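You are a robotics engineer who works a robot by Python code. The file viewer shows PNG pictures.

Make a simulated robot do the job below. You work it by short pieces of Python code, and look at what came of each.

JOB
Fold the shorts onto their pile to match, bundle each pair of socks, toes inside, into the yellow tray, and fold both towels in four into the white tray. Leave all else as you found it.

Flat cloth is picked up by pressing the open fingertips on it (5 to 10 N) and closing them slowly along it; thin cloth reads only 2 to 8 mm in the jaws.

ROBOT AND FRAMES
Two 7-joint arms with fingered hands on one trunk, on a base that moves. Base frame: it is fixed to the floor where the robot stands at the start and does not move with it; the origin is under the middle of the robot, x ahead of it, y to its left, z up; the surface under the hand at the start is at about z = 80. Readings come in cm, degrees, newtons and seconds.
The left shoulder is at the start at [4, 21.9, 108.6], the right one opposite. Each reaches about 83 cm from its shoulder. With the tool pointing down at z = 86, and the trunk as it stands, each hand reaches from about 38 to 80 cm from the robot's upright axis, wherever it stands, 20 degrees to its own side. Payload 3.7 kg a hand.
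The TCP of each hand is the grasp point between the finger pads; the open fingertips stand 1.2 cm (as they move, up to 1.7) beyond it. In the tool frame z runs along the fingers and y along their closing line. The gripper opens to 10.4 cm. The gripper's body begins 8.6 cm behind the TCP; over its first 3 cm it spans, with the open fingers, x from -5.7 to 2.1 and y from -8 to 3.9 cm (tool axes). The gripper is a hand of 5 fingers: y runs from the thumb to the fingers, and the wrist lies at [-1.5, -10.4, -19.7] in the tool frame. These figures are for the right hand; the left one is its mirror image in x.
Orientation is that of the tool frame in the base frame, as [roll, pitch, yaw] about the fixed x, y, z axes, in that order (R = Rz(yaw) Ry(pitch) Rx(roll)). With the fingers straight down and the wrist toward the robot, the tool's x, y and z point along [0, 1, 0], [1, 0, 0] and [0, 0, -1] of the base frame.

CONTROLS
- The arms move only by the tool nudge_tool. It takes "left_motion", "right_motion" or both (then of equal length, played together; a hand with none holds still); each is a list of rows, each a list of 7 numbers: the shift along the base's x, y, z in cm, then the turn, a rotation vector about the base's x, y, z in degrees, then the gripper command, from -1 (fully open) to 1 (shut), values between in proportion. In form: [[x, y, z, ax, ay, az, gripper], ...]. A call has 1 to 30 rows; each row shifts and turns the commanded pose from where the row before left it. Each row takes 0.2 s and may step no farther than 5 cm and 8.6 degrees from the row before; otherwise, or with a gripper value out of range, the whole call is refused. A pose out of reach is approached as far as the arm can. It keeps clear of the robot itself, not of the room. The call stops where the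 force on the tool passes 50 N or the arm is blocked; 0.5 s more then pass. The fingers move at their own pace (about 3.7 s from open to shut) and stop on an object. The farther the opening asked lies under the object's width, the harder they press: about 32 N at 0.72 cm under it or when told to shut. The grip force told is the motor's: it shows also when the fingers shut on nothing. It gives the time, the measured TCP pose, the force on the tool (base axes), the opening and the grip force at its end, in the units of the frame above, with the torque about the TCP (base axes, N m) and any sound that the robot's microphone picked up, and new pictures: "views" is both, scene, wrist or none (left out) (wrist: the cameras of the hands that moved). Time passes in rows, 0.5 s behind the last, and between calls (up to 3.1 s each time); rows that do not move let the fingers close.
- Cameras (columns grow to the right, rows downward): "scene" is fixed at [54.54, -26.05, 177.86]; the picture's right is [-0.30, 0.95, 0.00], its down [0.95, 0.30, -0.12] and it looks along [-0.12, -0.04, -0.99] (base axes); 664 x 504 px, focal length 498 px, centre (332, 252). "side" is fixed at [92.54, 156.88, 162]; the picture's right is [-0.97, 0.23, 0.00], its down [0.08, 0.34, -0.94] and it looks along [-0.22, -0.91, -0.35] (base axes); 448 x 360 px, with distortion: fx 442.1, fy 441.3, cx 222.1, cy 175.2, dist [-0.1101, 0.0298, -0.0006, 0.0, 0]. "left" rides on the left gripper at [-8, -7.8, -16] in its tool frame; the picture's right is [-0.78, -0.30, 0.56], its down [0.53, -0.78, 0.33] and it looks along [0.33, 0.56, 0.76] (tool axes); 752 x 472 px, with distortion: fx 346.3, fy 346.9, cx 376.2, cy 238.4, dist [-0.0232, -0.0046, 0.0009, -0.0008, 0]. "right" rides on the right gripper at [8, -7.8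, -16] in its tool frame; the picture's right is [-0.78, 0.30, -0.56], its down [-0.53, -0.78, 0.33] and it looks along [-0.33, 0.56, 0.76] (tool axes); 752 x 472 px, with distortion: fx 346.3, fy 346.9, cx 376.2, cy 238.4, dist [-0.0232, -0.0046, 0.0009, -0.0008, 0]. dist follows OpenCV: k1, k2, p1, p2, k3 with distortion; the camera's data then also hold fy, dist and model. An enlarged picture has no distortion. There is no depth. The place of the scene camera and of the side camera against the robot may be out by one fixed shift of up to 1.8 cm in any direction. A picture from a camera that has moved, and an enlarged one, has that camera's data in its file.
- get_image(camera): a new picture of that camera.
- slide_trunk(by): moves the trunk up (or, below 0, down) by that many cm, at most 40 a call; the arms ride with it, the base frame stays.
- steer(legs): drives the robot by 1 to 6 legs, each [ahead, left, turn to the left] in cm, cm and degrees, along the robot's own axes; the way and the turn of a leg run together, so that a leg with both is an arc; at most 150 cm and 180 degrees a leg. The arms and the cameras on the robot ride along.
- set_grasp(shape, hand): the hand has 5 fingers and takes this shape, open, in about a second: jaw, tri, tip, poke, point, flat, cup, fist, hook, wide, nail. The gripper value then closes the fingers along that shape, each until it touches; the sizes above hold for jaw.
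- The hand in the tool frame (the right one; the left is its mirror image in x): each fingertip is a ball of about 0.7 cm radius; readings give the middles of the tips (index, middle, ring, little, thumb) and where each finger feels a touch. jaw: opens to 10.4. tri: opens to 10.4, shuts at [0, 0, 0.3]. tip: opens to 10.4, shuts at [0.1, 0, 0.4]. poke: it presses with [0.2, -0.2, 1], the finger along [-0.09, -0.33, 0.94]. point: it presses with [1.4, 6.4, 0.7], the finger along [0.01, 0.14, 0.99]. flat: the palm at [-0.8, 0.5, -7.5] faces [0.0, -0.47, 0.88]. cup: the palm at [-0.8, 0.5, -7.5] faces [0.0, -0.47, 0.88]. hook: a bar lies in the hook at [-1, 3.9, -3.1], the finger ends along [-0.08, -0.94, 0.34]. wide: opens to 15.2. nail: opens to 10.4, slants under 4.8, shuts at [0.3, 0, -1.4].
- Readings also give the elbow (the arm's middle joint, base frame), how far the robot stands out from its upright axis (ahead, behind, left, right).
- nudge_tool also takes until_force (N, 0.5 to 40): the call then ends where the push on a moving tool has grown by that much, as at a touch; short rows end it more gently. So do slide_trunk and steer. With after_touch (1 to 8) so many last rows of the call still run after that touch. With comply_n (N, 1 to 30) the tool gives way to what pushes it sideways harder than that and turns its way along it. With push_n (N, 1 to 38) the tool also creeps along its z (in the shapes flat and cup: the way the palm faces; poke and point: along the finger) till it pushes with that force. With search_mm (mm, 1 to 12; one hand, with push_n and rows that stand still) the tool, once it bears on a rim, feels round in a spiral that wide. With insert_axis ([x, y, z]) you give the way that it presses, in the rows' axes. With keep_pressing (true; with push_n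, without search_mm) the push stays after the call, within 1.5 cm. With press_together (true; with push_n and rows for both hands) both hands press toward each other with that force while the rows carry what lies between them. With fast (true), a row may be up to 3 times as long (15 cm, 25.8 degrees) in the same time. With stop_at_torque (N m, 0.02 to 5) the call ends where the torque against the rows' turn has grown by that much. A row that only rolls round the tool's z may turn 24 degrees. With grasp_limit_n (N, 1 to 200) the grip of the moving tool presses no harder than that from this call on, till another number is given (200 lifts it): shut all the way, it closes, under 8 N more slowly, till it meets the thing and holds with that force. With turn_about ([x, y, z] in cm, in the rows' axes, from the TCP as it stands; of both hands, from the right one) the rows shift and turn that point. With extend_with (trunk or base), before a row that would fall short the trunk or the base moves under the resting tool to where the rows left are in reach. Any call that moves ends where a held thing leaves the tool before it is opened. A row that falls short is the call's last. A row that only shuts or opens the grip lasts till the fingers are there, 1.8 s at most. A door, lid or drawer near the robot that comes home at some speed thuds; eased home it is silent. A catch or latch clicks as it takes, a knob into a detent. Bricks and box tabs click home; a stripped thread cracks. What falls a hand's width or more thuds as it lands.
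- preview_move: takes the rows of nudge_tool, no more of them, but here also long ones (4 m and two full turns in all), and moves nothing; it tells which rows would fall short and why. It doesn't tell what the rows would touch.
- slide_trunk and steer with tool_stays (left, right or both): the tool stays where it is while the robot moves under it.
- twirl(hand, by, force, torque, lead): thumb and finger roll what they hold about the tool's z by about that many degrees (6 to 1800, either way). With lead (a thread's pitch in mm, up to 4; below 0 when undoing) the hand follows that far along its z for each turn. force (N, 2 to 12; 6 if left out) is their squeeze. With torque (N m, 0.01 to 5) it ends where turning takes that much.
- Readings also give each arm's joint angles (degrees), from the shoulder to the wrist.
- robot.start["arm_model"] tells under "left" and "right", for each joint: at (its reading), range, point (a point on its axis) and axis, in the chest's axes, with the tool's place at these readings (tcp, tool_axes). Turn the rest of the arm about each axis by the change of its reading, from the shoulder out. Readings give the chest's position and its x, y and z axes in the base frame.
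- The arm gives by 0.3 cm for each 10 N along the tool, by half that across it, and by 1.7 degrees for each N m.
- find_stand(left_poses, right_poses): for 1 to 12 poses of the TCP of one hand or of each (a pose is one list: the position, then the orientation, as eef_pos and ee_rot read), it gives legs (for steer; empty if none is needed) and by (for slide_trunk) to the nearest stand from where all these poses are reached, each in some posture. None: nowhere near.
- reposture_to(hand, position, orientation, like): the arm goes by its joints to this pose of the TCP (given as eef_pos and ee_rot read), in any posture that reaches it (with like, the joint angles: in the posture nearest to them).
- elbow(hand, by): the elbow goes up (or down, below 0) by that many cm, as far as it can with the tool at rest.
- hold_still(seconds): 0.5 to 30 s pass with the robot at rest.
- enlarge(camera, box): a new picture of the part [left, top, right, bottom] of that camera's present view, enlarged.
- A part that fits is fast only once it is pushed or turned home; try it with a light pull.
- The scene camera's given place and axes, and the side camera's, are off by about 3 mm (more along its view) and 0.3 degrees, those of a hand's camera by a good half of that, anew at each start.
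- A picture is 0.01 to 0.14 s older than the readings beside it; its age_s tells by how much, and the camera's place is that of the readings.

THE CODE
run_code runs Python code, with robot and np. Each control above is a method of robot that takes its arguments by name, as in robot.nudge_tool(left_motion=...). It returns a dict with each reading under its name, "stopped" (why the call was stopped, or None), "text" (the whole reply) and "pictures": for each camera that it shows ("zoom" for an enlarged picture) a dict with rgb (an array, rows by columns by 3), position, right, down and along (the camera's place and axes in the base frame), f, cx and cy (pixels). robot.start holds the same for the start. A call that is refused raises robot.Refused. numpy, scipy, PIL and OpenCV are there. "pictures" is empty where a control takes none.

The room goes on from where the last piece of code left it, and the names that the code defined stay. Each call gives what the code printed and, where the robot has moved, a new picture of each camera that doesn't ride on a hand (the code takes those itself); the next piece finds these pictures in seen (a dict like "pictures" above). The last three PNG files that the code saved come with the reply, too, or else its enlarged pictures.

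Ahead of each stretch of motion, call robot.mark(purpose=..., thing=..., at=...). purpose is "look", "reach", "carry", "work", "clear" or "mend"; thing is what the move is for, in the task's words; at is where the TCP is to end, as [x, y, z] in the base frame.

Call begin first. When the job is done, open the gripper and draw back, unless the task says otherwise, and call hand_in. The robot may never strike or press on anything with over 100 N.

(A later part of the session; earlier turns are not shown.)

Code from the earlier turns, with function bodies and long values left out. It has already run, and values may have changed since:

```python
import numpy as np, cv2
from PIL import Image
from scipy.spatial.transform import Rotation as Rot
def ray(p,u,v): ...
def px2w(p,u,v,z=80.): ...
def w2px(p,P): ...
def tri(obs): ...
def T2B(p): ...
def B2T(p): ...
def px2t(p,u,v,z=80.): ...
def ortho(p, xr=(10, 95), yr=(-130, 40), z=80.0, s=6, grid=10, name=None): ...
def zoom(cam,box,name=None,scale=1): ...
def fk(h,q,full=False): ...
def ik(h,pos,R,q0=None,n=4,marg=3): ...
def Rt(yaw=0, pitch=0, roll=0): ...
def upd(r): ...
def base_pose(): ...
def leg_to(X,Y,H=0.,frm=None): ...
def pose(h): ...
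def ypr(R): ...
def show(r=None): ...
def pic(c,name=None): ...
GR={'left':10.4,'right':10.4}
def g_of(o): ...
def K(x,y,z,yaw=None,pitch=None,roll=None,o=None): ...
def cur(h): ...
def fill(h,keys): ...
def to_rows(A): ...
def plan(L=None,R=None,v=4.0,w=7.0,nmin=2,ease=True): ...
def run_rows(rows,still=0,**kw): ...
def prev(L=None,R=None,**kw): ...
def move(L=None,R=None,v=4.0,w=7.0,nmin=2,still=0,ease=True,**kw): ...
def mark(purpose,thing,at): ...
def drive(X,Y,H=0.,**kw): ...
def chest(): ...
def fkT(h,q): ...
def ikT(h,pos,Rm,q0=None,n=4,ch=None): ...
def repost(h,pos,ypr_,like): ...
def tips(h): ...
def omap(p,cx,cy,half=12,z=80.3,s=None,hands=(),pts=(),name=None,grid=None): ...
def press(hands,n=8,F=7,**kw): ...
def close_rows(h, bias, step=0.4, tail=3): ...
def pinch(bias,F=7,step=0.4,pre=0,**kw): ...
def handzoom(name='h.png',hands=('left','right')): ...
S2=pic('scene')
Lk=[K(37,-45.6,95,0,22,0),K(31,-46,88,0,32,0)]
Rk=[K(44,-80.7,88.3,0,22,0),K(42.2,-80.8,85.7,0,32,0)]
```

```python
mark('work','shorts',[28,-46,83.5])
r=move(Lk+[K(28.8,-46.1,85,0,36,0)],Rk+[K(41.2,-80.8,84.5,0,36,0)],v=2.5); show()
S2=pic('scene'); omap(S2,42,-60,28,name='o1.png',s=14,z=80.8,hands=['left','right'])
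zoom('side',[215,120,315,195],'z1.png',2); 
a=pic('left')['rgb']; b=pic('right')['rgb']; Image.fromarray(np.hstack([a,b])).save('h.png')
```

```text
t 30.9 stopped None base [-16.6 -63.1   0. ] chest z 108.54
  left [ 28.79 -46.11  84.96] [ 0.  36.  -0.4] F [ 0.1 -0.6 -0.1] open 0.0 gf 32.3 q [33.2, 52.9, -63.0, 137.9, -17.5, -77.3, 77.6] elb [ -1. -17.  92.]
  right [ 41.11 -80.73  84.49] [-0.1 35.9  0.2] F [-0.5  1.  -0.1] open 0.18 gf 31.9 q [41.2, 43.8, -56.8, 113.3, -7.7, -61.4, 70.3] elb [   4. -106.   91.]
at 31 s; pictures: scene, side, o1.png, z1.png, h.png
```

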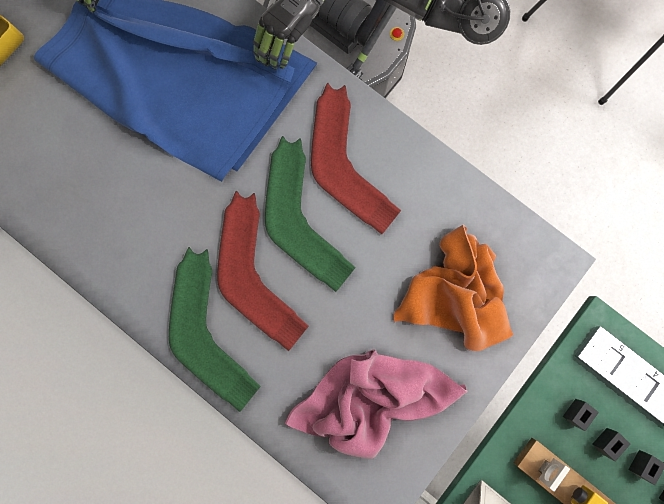

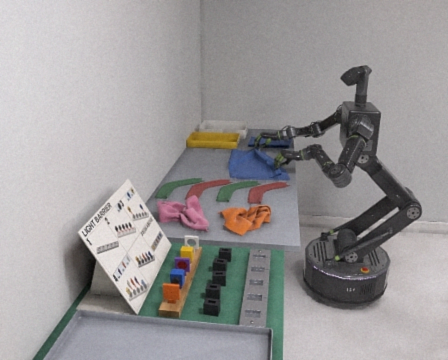

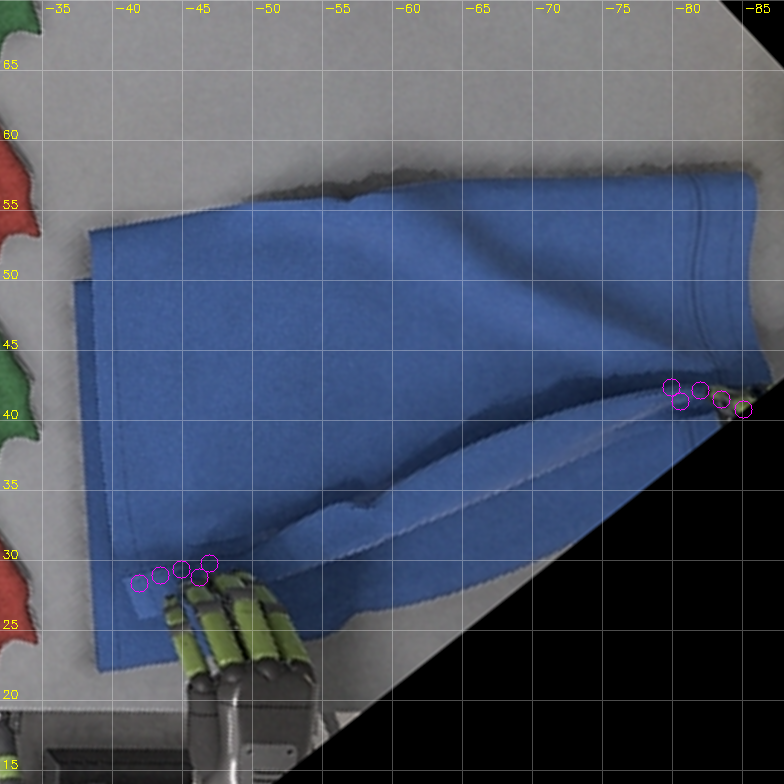

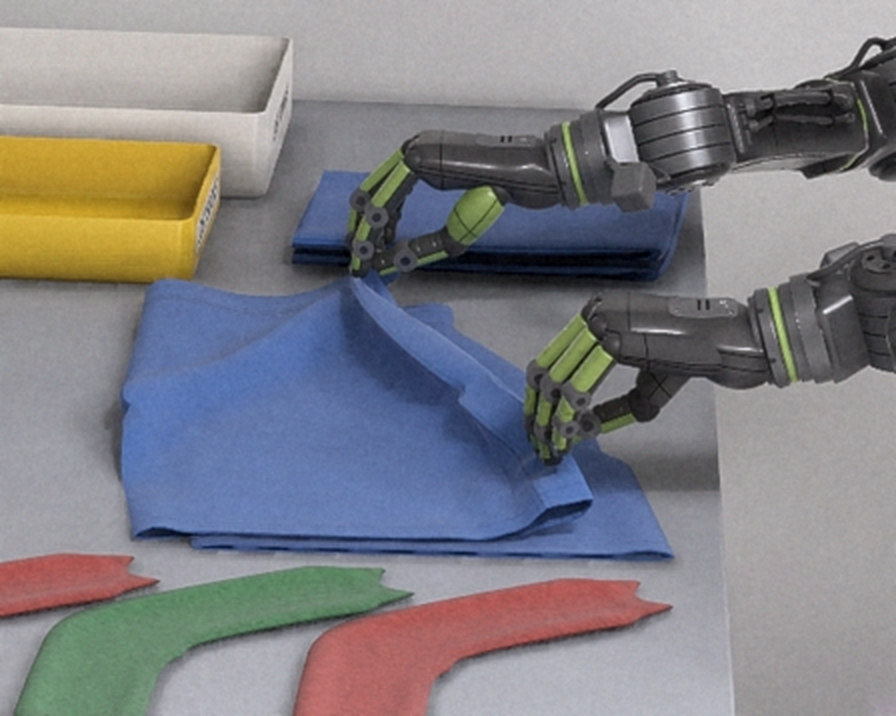

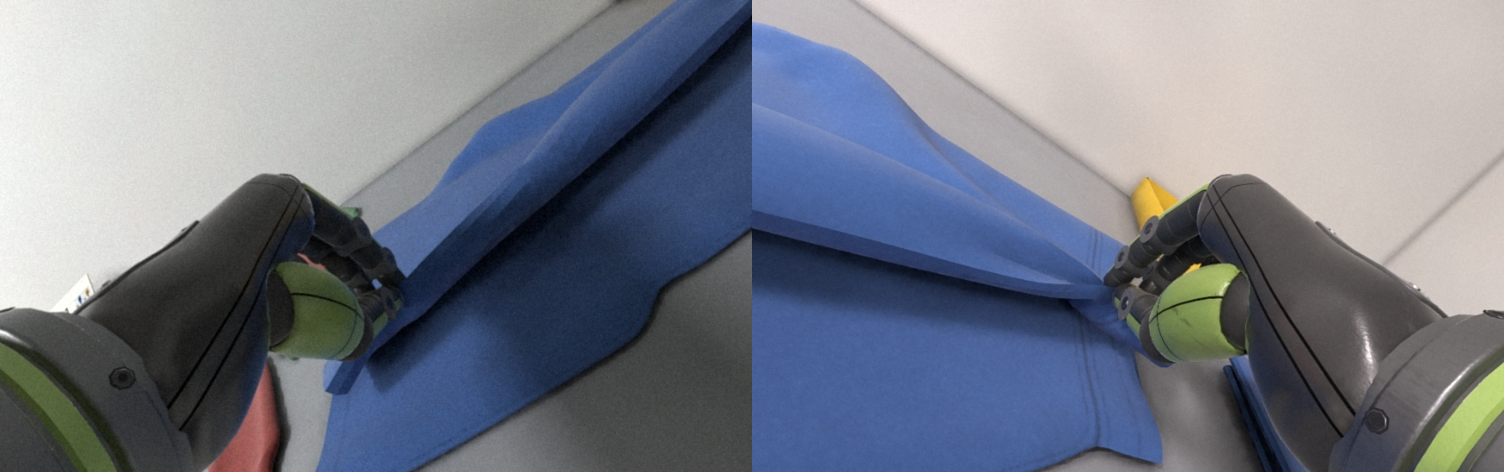

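```python
mark('work','shorts',[25.8,-45.1,83.3])
r=move([K(25.6,-45.0,83.4,0,30,0)],[K(39.4,-80.5,83.3,0,30,0)],v=1.2); show()
S2=pic('scene'); omap(S2,42,-60,28,name='o1.png',s=14,z=80.8,hands=['left','right'])
```

```text
t 32.6 stopped None base [-16.6 -63.1   0. ] chest z 108.58
  left [ 25.59 -44.98  83.48] [ 0.  30.2  0.1] F [ 1.6 -3.1  0.2] open 0.0 gf 32.0 q [30.8, 56.3, -62.8, 142.2, -13.1, -80.0, 77.4] elb [ -2. -16.  93.]
  right [ 39.35 -80.54  83.32] [ 0.4 30.1 -0.2] F [-1.4  2.8  0.2] open 0.13 gf 32.0 q [42.9, 44.9, -58.5, 115.3, -0.7, -65.2, 68.2] elb [   4. -106.   92.]
at 33 s; pictures: scene, side, o1.png
```

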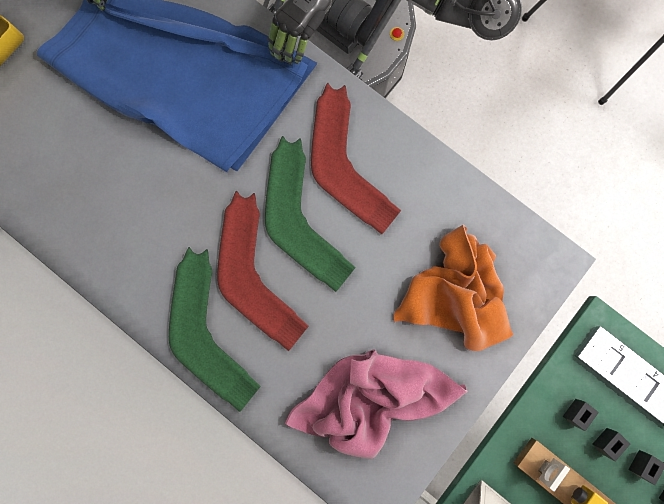

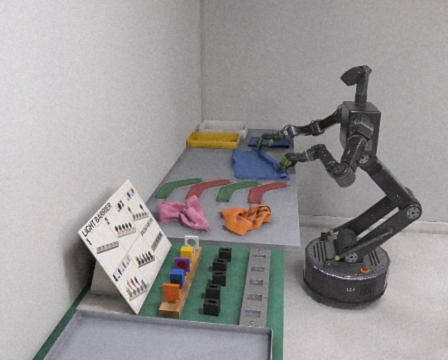

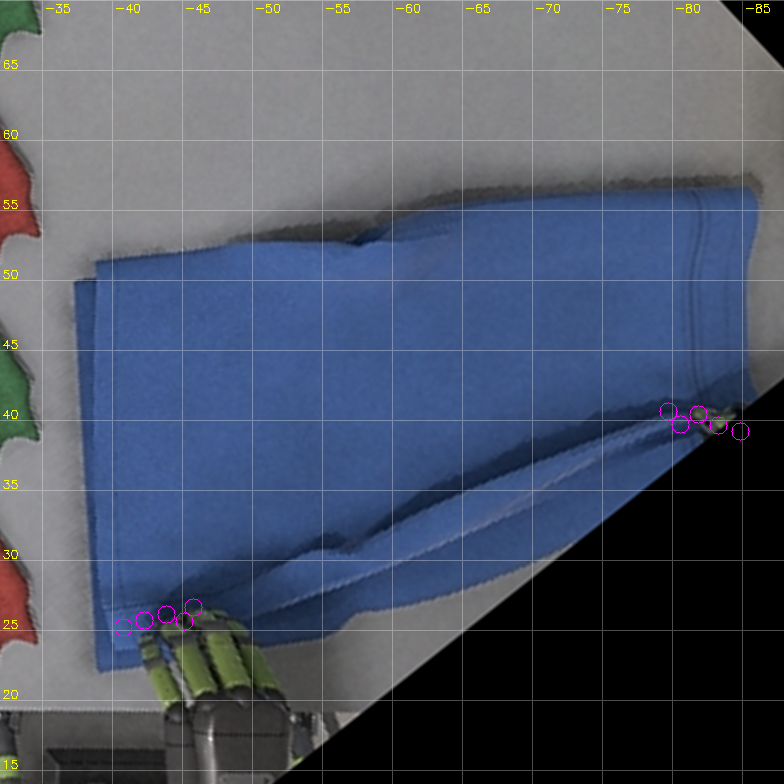

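```python
mark('clear','shorts',[25.6,-45.3,83.6])
GR['left']=GR['right']=3.2
r=move([K(25.6,-45.3,83.6,0,25,0)],[K(39.2,-80.4,83.5,0,25,0)],nmin=6); show()
S2=pic('scene'); omap(S2,42,-60,28,name='o1.png',s=14,z=80.8,hands=['left','right'])
zoom('side',[215,120,315,195],'z1.png',2); 
def both(name='h.png'):
    a=pic('left'); b=pic('right'); Image.fromarray(np.hstack([a['rgb'],b['rgb']])).save(name); return a,b
both();
```

```text
t 34.4 stopped None base [-16.6 -63.1   0. ] chest z 108.64
  left [ 25.56 -45.33  83.54] [ 0.2 24.7 -0. ] F [-0.2 -0.1  0.3] open 3.49 gf 0.1 q [35.3, 55.3, -62.0, 142.0, -2.9, -83.1, 75.1] elb [ -1. -16.  93.]
  right [ 39.26 -80.44  83.5 ] [-0.1 25.2 -0.2] F [-0.4  0.1  0.3] open 3.22 gf 0.1 q [45.8, 44.0, -58.1, 114.5, 6.8, -68.6, 64.8] elb [   5. -106.   93.]
at 34 s; pictures: scene, side, o1.png, z1.png, h.png
```

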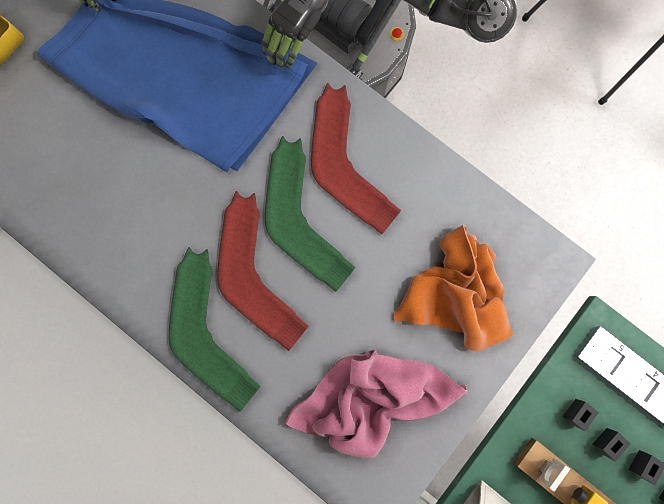

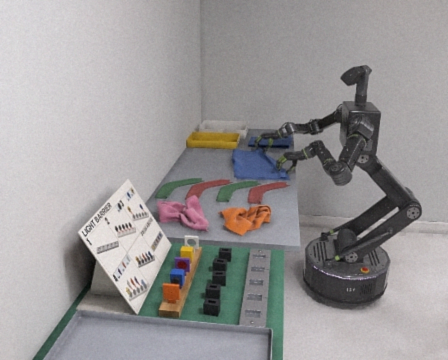

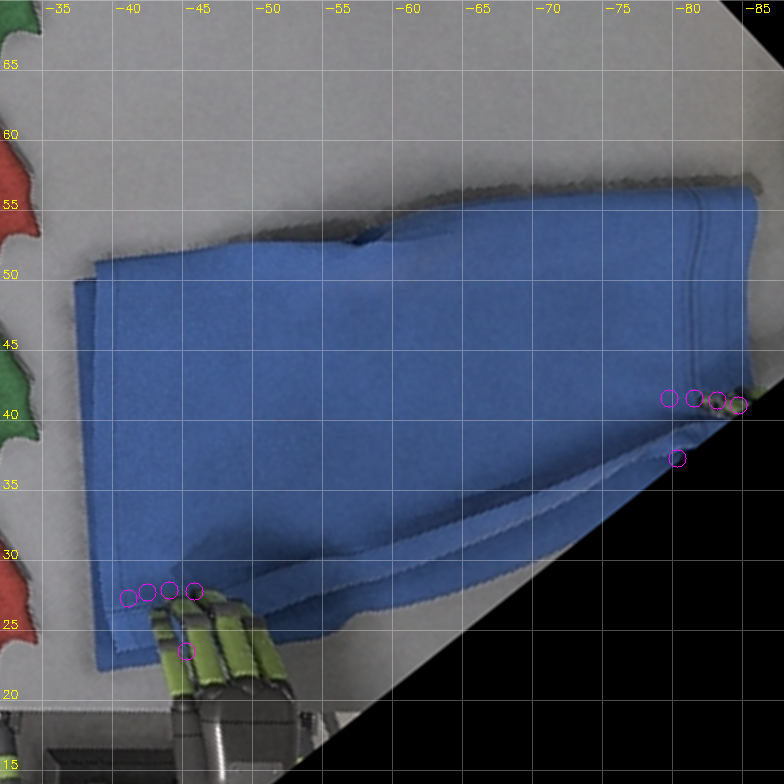

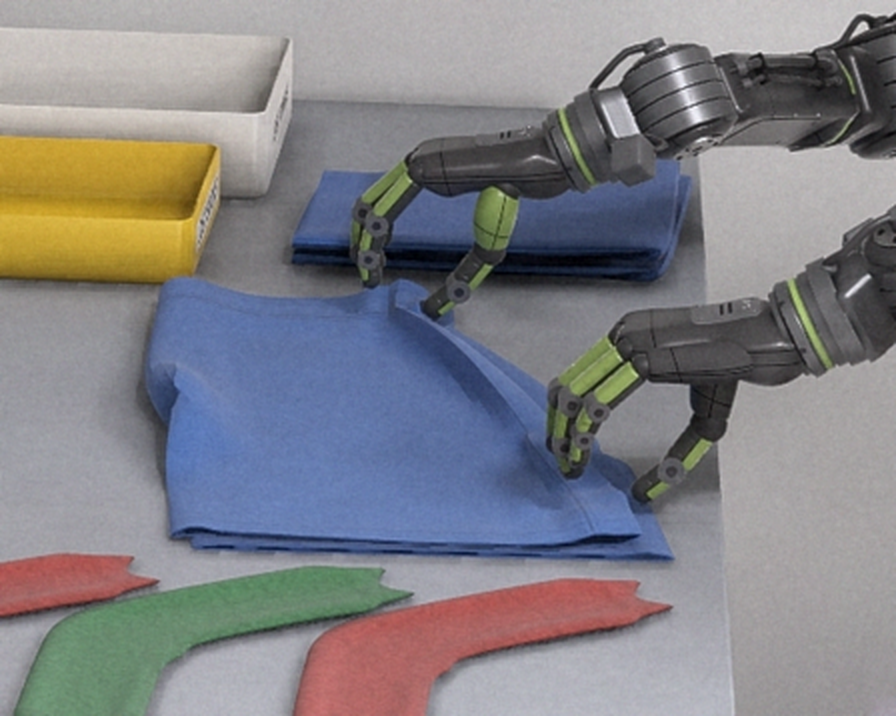

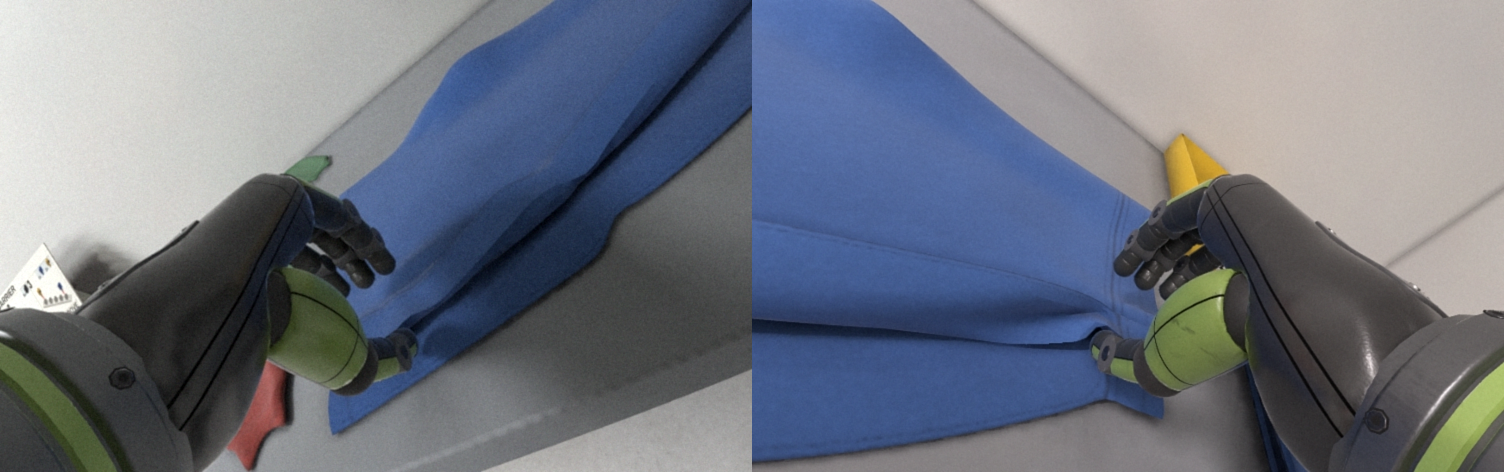

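```python
zoom('side',[255,140,300,180],'z1.png',2.2); zoom('scene',[70,0,330,110],'z2.png',1.8); zoom('right',[0,180,420,472],'z3.png',1.3);
```

```text
at 34 s; pictures: z1.png, z2.png, z3.png
```

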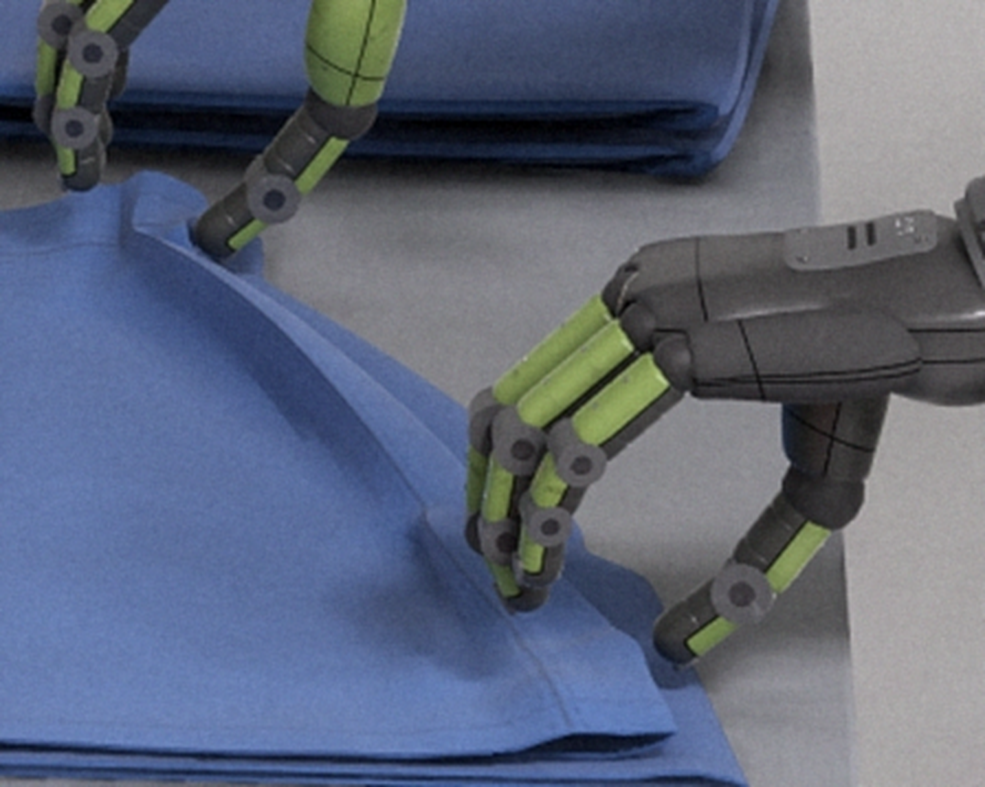

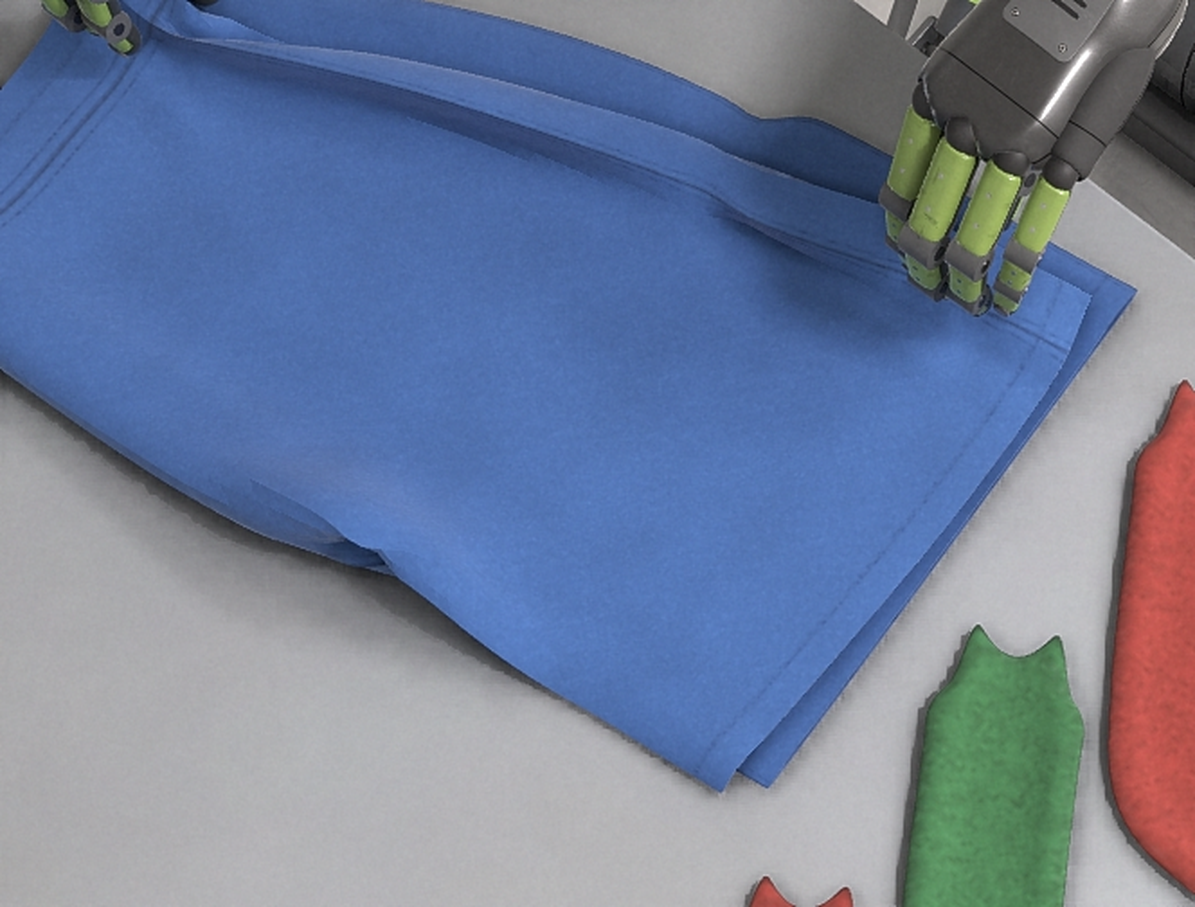

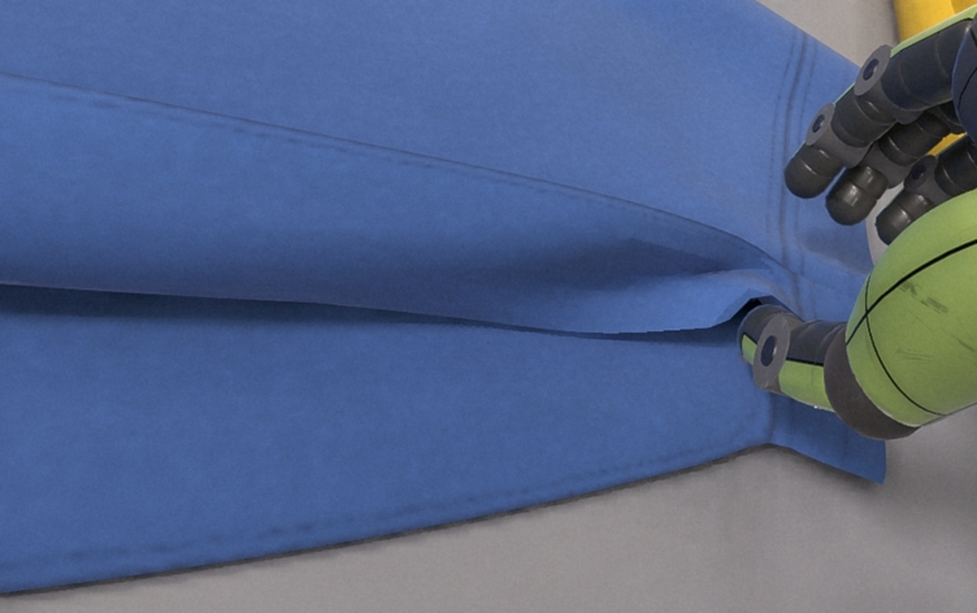

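```python
Lk=[K(26.5,-45,88,0,22,0,4),K(34,-45,96,-20,10,0,6),K(41,-46,100,-42,2,0,7),K(42.4,-46,100,-48,0,0,7.5)]
Rk=[K(36.5,-80.3,84.8,0,20,0,4),K(34,-74,88,10,6,0,6),K(33,-67.2,86,20,-4,0,7),K(32.8,-67,82.8,20,-5,0,7)]
prev(Lk+[Lk[-1]],Rk+[K(24.8,-69.3,82.7)],v=3)
mark('mend','shorts',[32.8,-67,82.8])
r=move(Lk,Rk,v=3.5); show()
zoom('side',[245,135,305,185],'z1.png',2); pic('right','r1.png');
```

```text
14 rows: every row is in reach
left fingertips at the last pose, as now bent (base frame): [[23.3, -60.6, 99.7], [24.9, -60.0, 99.6], [26.5, -59.5, 100.0], [27.9, -59.1, 101.2], [22.2, -56.0, 99.7]]
right fingertips at the last pose, as now bent (base frame): [[0.5, -73.1, 82.1], [0.4, -74.8, 82.1], [0.5, -76.5, 82.5], [0.7, -78.0, 83.7], [-4.2, -73.6, 82.6]]
t 36.8 stopped None base [-16.6 -63.1   0. ] chest z 108.59
  left [ 42.46 -45.99 100.05] [-48.4  -0.    0.1] F [-0.4 -0.6  0.6] open 7.15 gf 0.0 q [79.9, 33.7, -48.6, 75.9, 79.3, -85.5, -12.6] elb [ 14. -25. 105.]
  right [ 32.83 -66.93  82.8 ] [19.8 -5.1  0.1] F [-0.3 -0.1  0.3] open 7.01 gf 0.1 q [60.0, 24.7, -62.0, 104.3, 42.5, -86.9, 45.3] elb [ 13. -97.  95.]
at 37 s; pictures: scene, side, z1.png, r1.png
```

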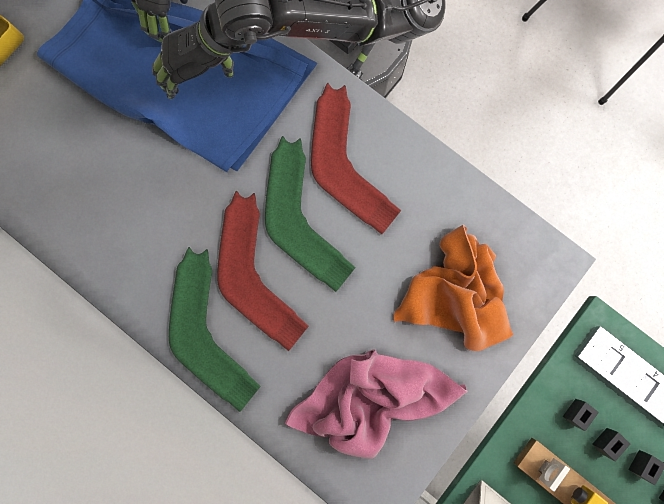

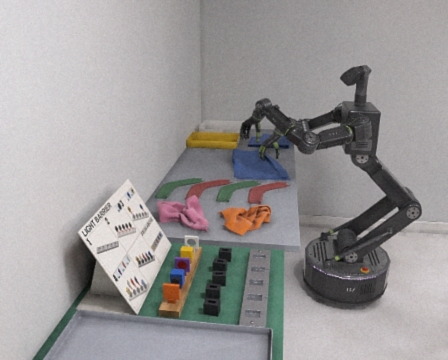

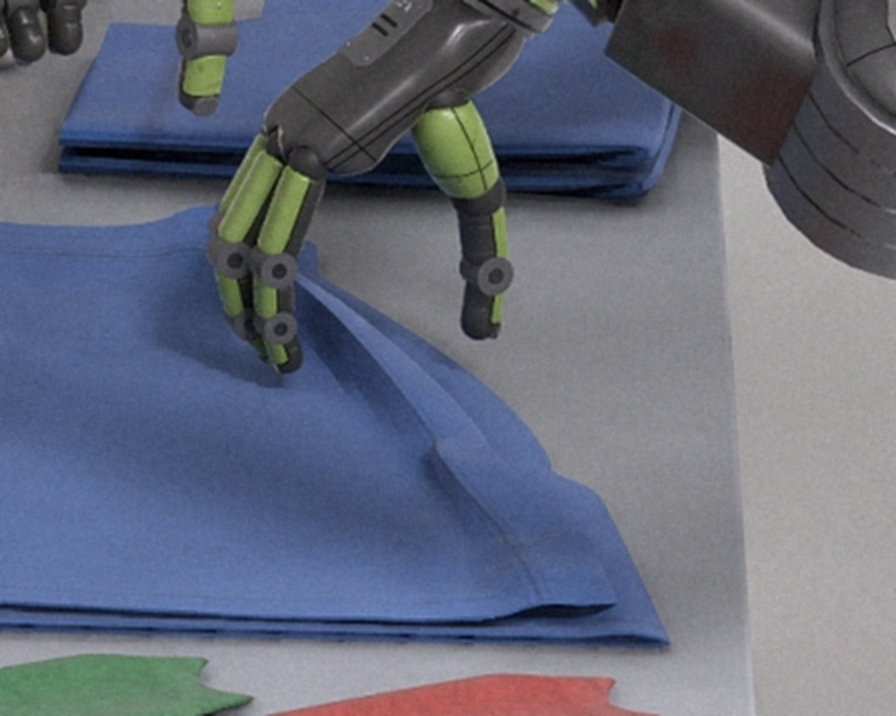

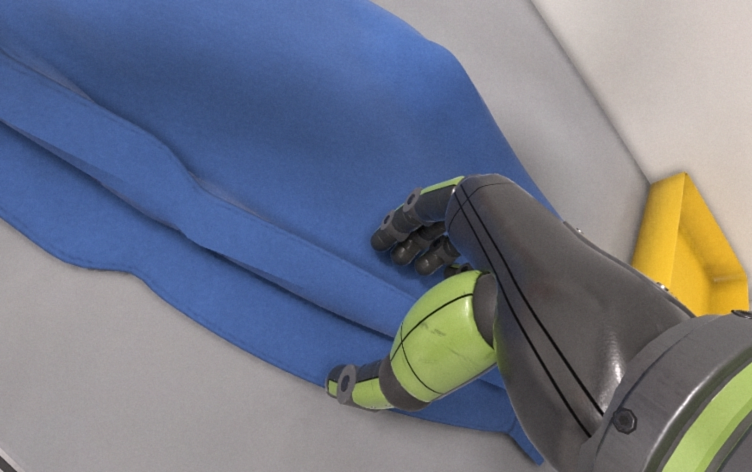

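```python
mark('mend','shorts',[24.8,-69.3,82.7])
r=move(None,[K(31,-67.5,82.6),K(24.8,-69.3,82.7)],v=1.2); show()
zoom('side',[245,135,305,185],'z1.png',2); pic('right','r1.png');
S2=pic('scene'); omap(S2,42,-60,28,name='o1.png',s=14,z=80.8,hands=['right']);
```

```text
t 38.7 stopped None base [-16.6 -63.1   0. ] chest z 108.63
  left [ 42.45 -45.94 100.01] [-48.2   0.1   0.1] F [-0.1 -0.6  0.6] open 7.15 gf 0.1 q [79.8, 33.8, -48.6, 75.9, 79.2, -85.3, -12.5] elb [ 14. -25. 105.]
  right [ 24.81 -69.33  82.71] [19.8 -5.   0.2] F [-0.2  0.2 -0.1] open 7.02 gf 0.0 q [55.1, 32.7, -62.3, 123.6, 41.3, -92.9, 54.0] elb [  10. -101.   94.]
at 39 s; pictures: scene, side, z1.png, r1.png, o1.png
```

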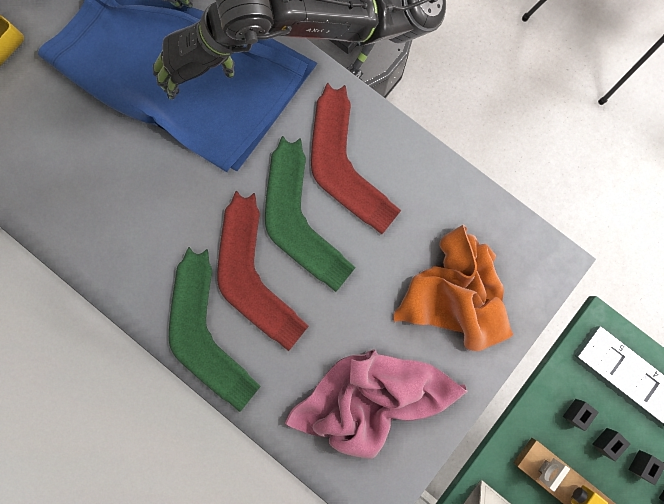

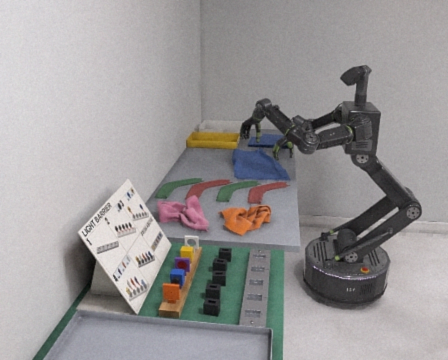

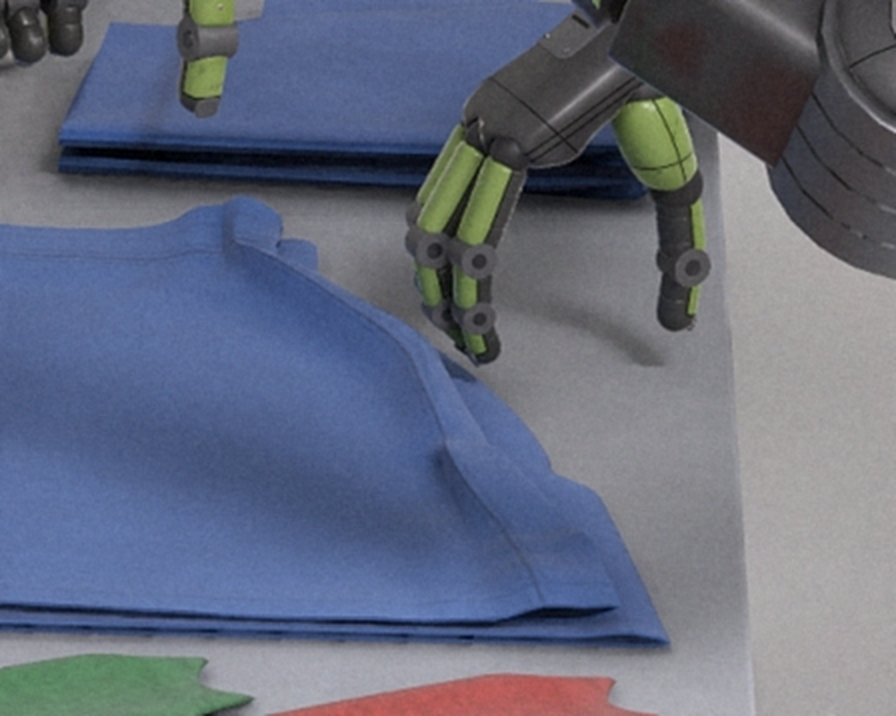

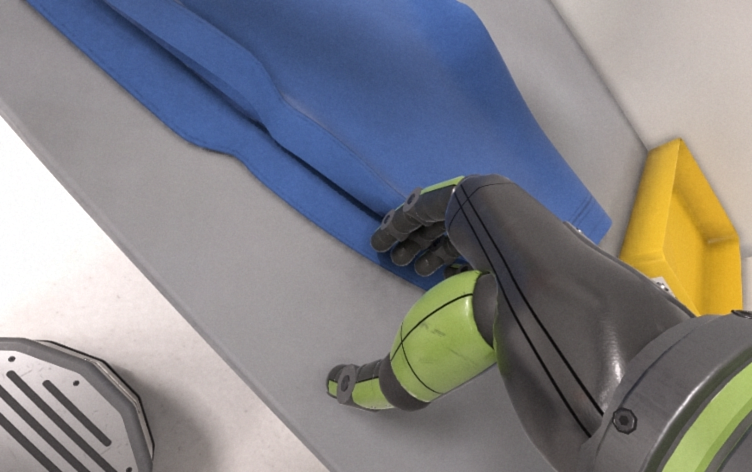

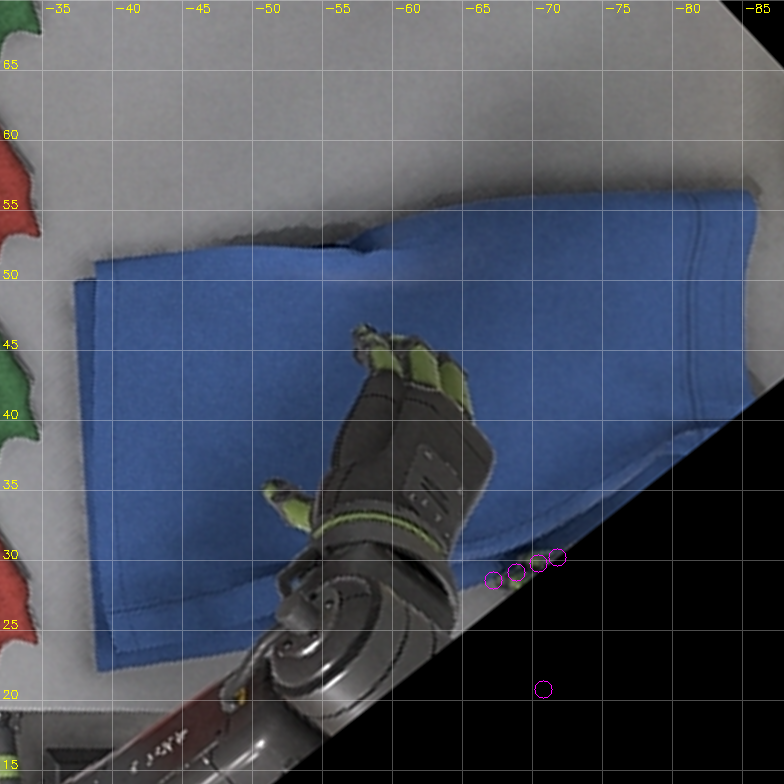

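```python
def rel(key,stand,now=None):
    # key wanted at 'stand' -> the same pose against the robot as it stands now
    now=base_pose() if now is None else now
    a=np.radians(now[2]-stand[2]); d=np.array(key[:2])-np.array(stand[:2])
    p=np.array([[np.cos(a),-np.sin(a)],[np.sin(a),np.cos(a)]])@d+now[:2]
    return [p[0],p[1],key[2],key[3]+now[2]-stand[2],*key[4:]]
def chk(stand,cz,h,keys,q0=None):
    C=Rot.from_euler('z',stand[2],degrees=True).as_matrix(); ch=(np.array([stand[0],stand[1],cz]),C)
    q=q0 or [60,35,-55,95,40,-85,45]
    for k in keys:
        e,q=ikT(h,k[:3],Rt(*k[3:6]),q,ch=ch,n=2); print(h,k[:6],'err',round(e,2),q.round(0),'elb',(ch[0]+C@fk(h,q,True)[2][3]).round(0))
st=(-1,-24,-50)
chk(st,108.5,'left',[[49.5,-57.6,82,-97,0,-5],[49.5,-57.6,104,-97,0,-5]])
chk(st,108.5,'right',[[32,-58.6,82,-77,0,5],[32,-58.6,104,-77,0,5]])
kl=rel(K(49.5,-57.6,96,-97,0,-5,8),st); kr=rel(K(32,-58.6,96,-77,0,5,8),st); print(kl,kr)
prev([K(42.4,-46,99),kl],[K(26,-68.5,89,10,0,0,7.5),kr])
```

```text
left [49.5, -57.6, 82, -97, 0, -5] err 0.0 [ 56.  33. -43.  77.  72. -73. -19.] elb [ 46. -20.  94.]
left [49.5, -57.6, 104, -97, 0, -5] err 0.0 [ 81.  29. -38.  71.  76. -95. -11.] elb [ 47. -25. 105.]
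right [32, -58.6, 82, -77, 0, 5] err 0.0 [  66.    7.  -77.   98.   29. -110.  104.] elb [  2. -64.  96.]
right [32, -58.6, 104, -77, 0, 5] err 0.0 [ 104.    7.  -78.   93.   67. -112.  106.] elb [  3. -66. 117.]
[np.float64(41.62353276788144), np.float64(-46.01033943425126), 96, np.float64(-47.0), 0, -5, 8] [np.float64(31.14079404148598), np.float64(-60.05890479851991), 96, np.float64(-27.0), 0, 5, 8]
8 rows: every row is in reach
left fingertips at the last pose, as now bent (base frame): [[23.3, -62.3, 95.7], [24.9, -61.7, 95.5], [26.5, -61.1, 95.8], [28.1, -60.6, 97.0], [20.6, -53.8, 95.7]]
right fingertips at the last pose, as now bent (base frame): [[10.7, -70.0, 95.6], [9.4, -71.1, 95.5], [8.2, -72.3, 95.7], [6.9, -73.2, 96.8], [4.5, -64.1, 95.7]]
at 39 s; pictures: scene, side
```

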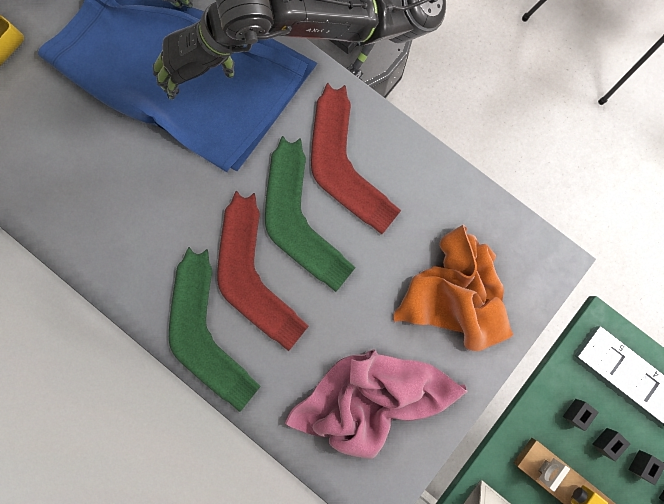

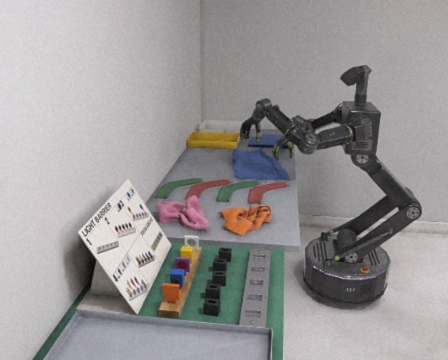

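```python
st=(5,-14,-55)
chk(st,108.5,'left',[[49.5,-57.6,82,-97,0,-5],[49.5,-57.6,104,-97,0,-5]])
chk(st,108.5,'right',[[32,-58.6,82,-77,0,5],[32,-58.6,104,-77,0,5]])
kl=rel(K(49.5,-57.6,95,-97,1,-5,8),st); kr=rel(K(32,-58.6,95,-77,1,5,8),st)
mark('reach','shorts',[32,-58.6,84])
move([K(43,-48,98),kl],[K(26.5,-68.8,89,10,0,0,7.5),kr])
drive(*st); show()
S2=pic('scene'); omap(S2,42,-60,28,name='o1.png',s=14,z=80.8,hands=['left','right']); La,Ra=both()
```

```text
left [49.5, -57.6, 82, -97, 0, -5] err 0.0 [ 60.  24. -47.  70.  65. -70. -10.] elb [ 50. -19.  95.]
left [49.5, -57.6, 104, -97, 0, -5] err 0.0 [ 84.  20. -42.  64.  70. -91.  -6.] elb [ 51. -24. 107.]
right [32, -58.6, 82, -77, 0, 5] err 0.0 [  59.   16.  -66.  100.   24. -103.   86.] elb [ -1. -56.  94.]
right [32, -58.6, 104, -77, 0, 5] err 0.0 [  94.   16.  -67.   94.   56. -112.   88.] elb [  2. -59. 112.]
t 44.6 stopped None base [  5.3 -14.  -55.8] chest z 108.81
  left [ 49.41 -58.22  95.  ] [-97.4   1.1  -5.1] F [-0.8  0.   0.4] open 7.7 gf 0.0 q [76.1, 27.7, -52.4, 72.3, 75.0, -76.8, -3.8] elb [ 52. -21. 103.]
  right [ 31.85 -59.07  94.98] [-77.4   0.9   4.7] F [0.2 0.2 0.2] open 8.06 gf 0.1 q [83.9, 17.9, -72.1, 100.5, 47.0, -107.1, 92.3] elb [  0. -59. 106.]
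at 45 s; pictures: scene, side, o1.png, h.png
```

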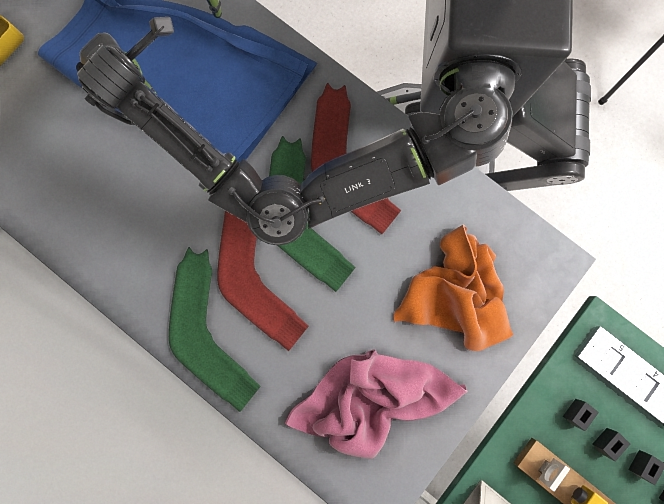

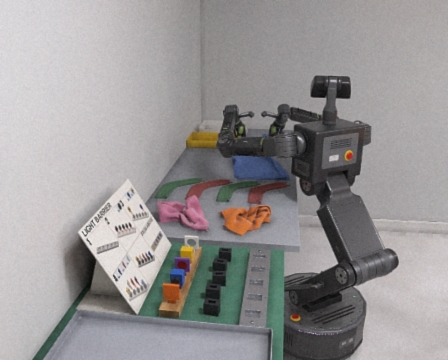

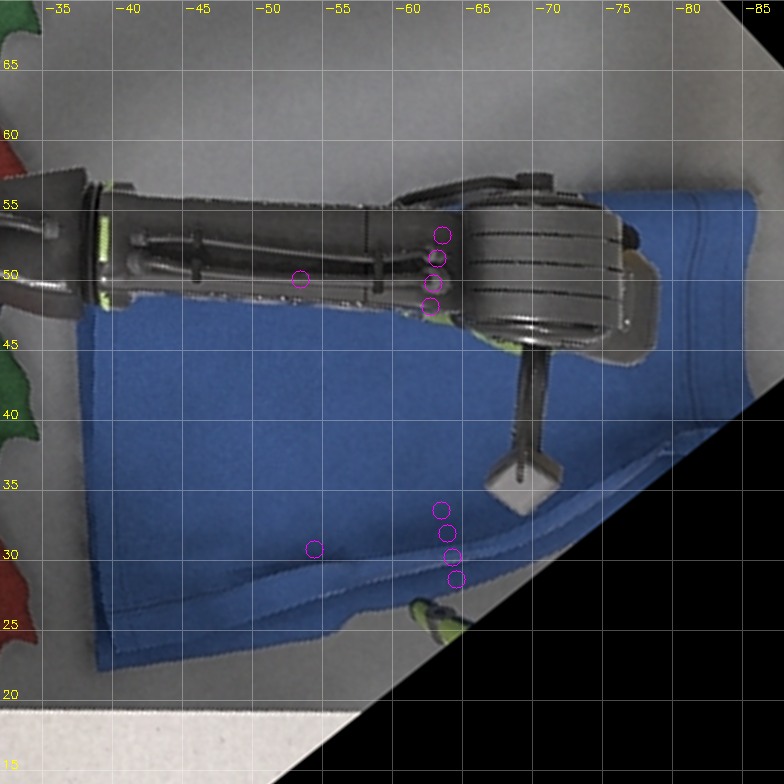

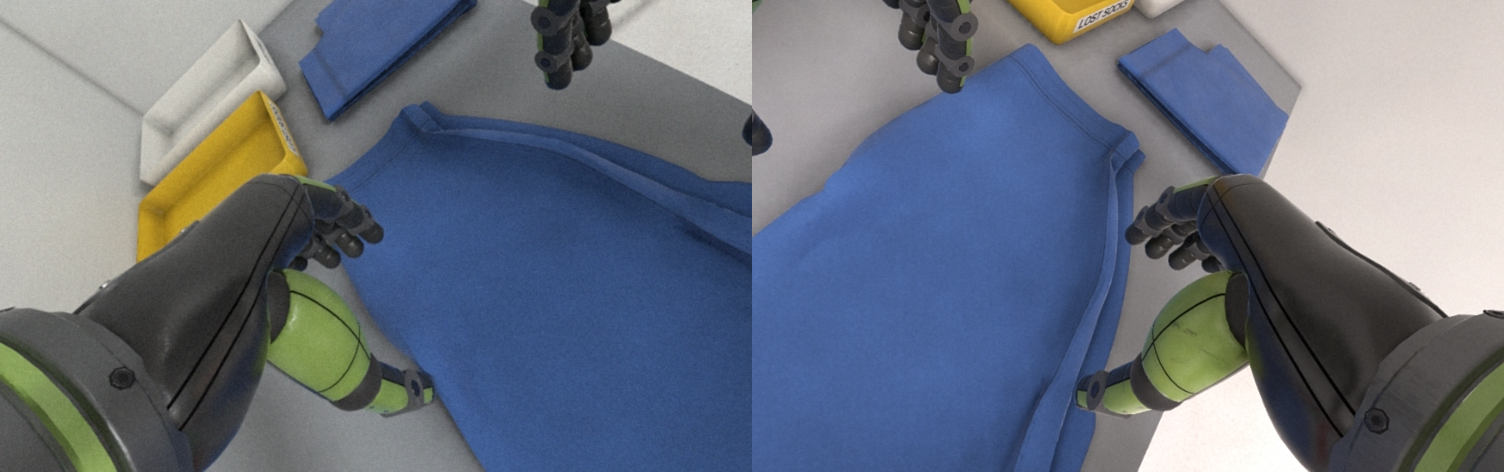

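```python
mark('reach','shorts',[49,-58.2,81.7])
move([K(49.0,-58.2,83.0,-97,1,-5,8)],[K(32.2,-59.2,83.0,-77,1,5,8)],v=3)
r=press(['left','right'],7,F=8); show(); print(tips('left').round(1),tips('right').round(1))
r=pinch({'left':0,'right':0},F=8,step=0.45); show()
both(); zoom('side',[215,130,305,195],'z1.png',2);
```

```text
t 48.7 stopped None base [  5.3 -14.  -55.8] chest z 108.77
  left [ 48.8  -58.4   81.69] [-96.9   1.2  -4.9] F [ 0.4 -0.   8. ] open 8.08 gf 0.0 q [62.5, 27.5, -55.0, 71.8, 69.3, -63.6, -7.2] elb [ 51. -19.  97.]
  right [ 32.31 -59.22  81.45] [-76.9   1.3   5.2] F [-1.6  0.5  6.8] open 8.05 gf 0.0 q [73.3, 19.2, -84.4, 98.4, 35.7, -93.3, 99.0] elb [ -1. -59. 100.]
[[ 47.5 -62.9  81.4]
 [ 49.3 -63.1  81.3]
 [ 51.  -63.4  81.6]
 [ 52.6 -63.8  82.9]
 [ 49.4 -53.7  81.3]] [[ 34.  -63.6  81.2]
 [ 32.4 -64.1  81. ]
 [ 30.8 -64.5  81.3]
 [ 29.1 -64.8  82.7]
 [ 31.2 -54.6  81.2]]
t 58.8 stopped None base [  5.3 -14.  -55.8] chest z 108.78
  left [ 48.52 -58.6   81.69] [-97.3   1.7  -4.9] F [-1.7 -1.2  9.8] open 0.94 gf 31.8 q [62.3, 27.3, -54.8, 71.9, 69.3, -63.1, -7.5] elb [ 51. -19.  96.]
  right [ 32.36 -59.25  81.48] [-77.    1.4   5.4] F [ 0.2 -1.2  8.3] open 0.96 gf 31.7 q [73.1, 19.2, -84.2, 98.2, 35.5, -93.3, 98.9] elb [ -1. -59. 100.]
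at 59 s; pictures: scene, side, h.png, z1.png
```

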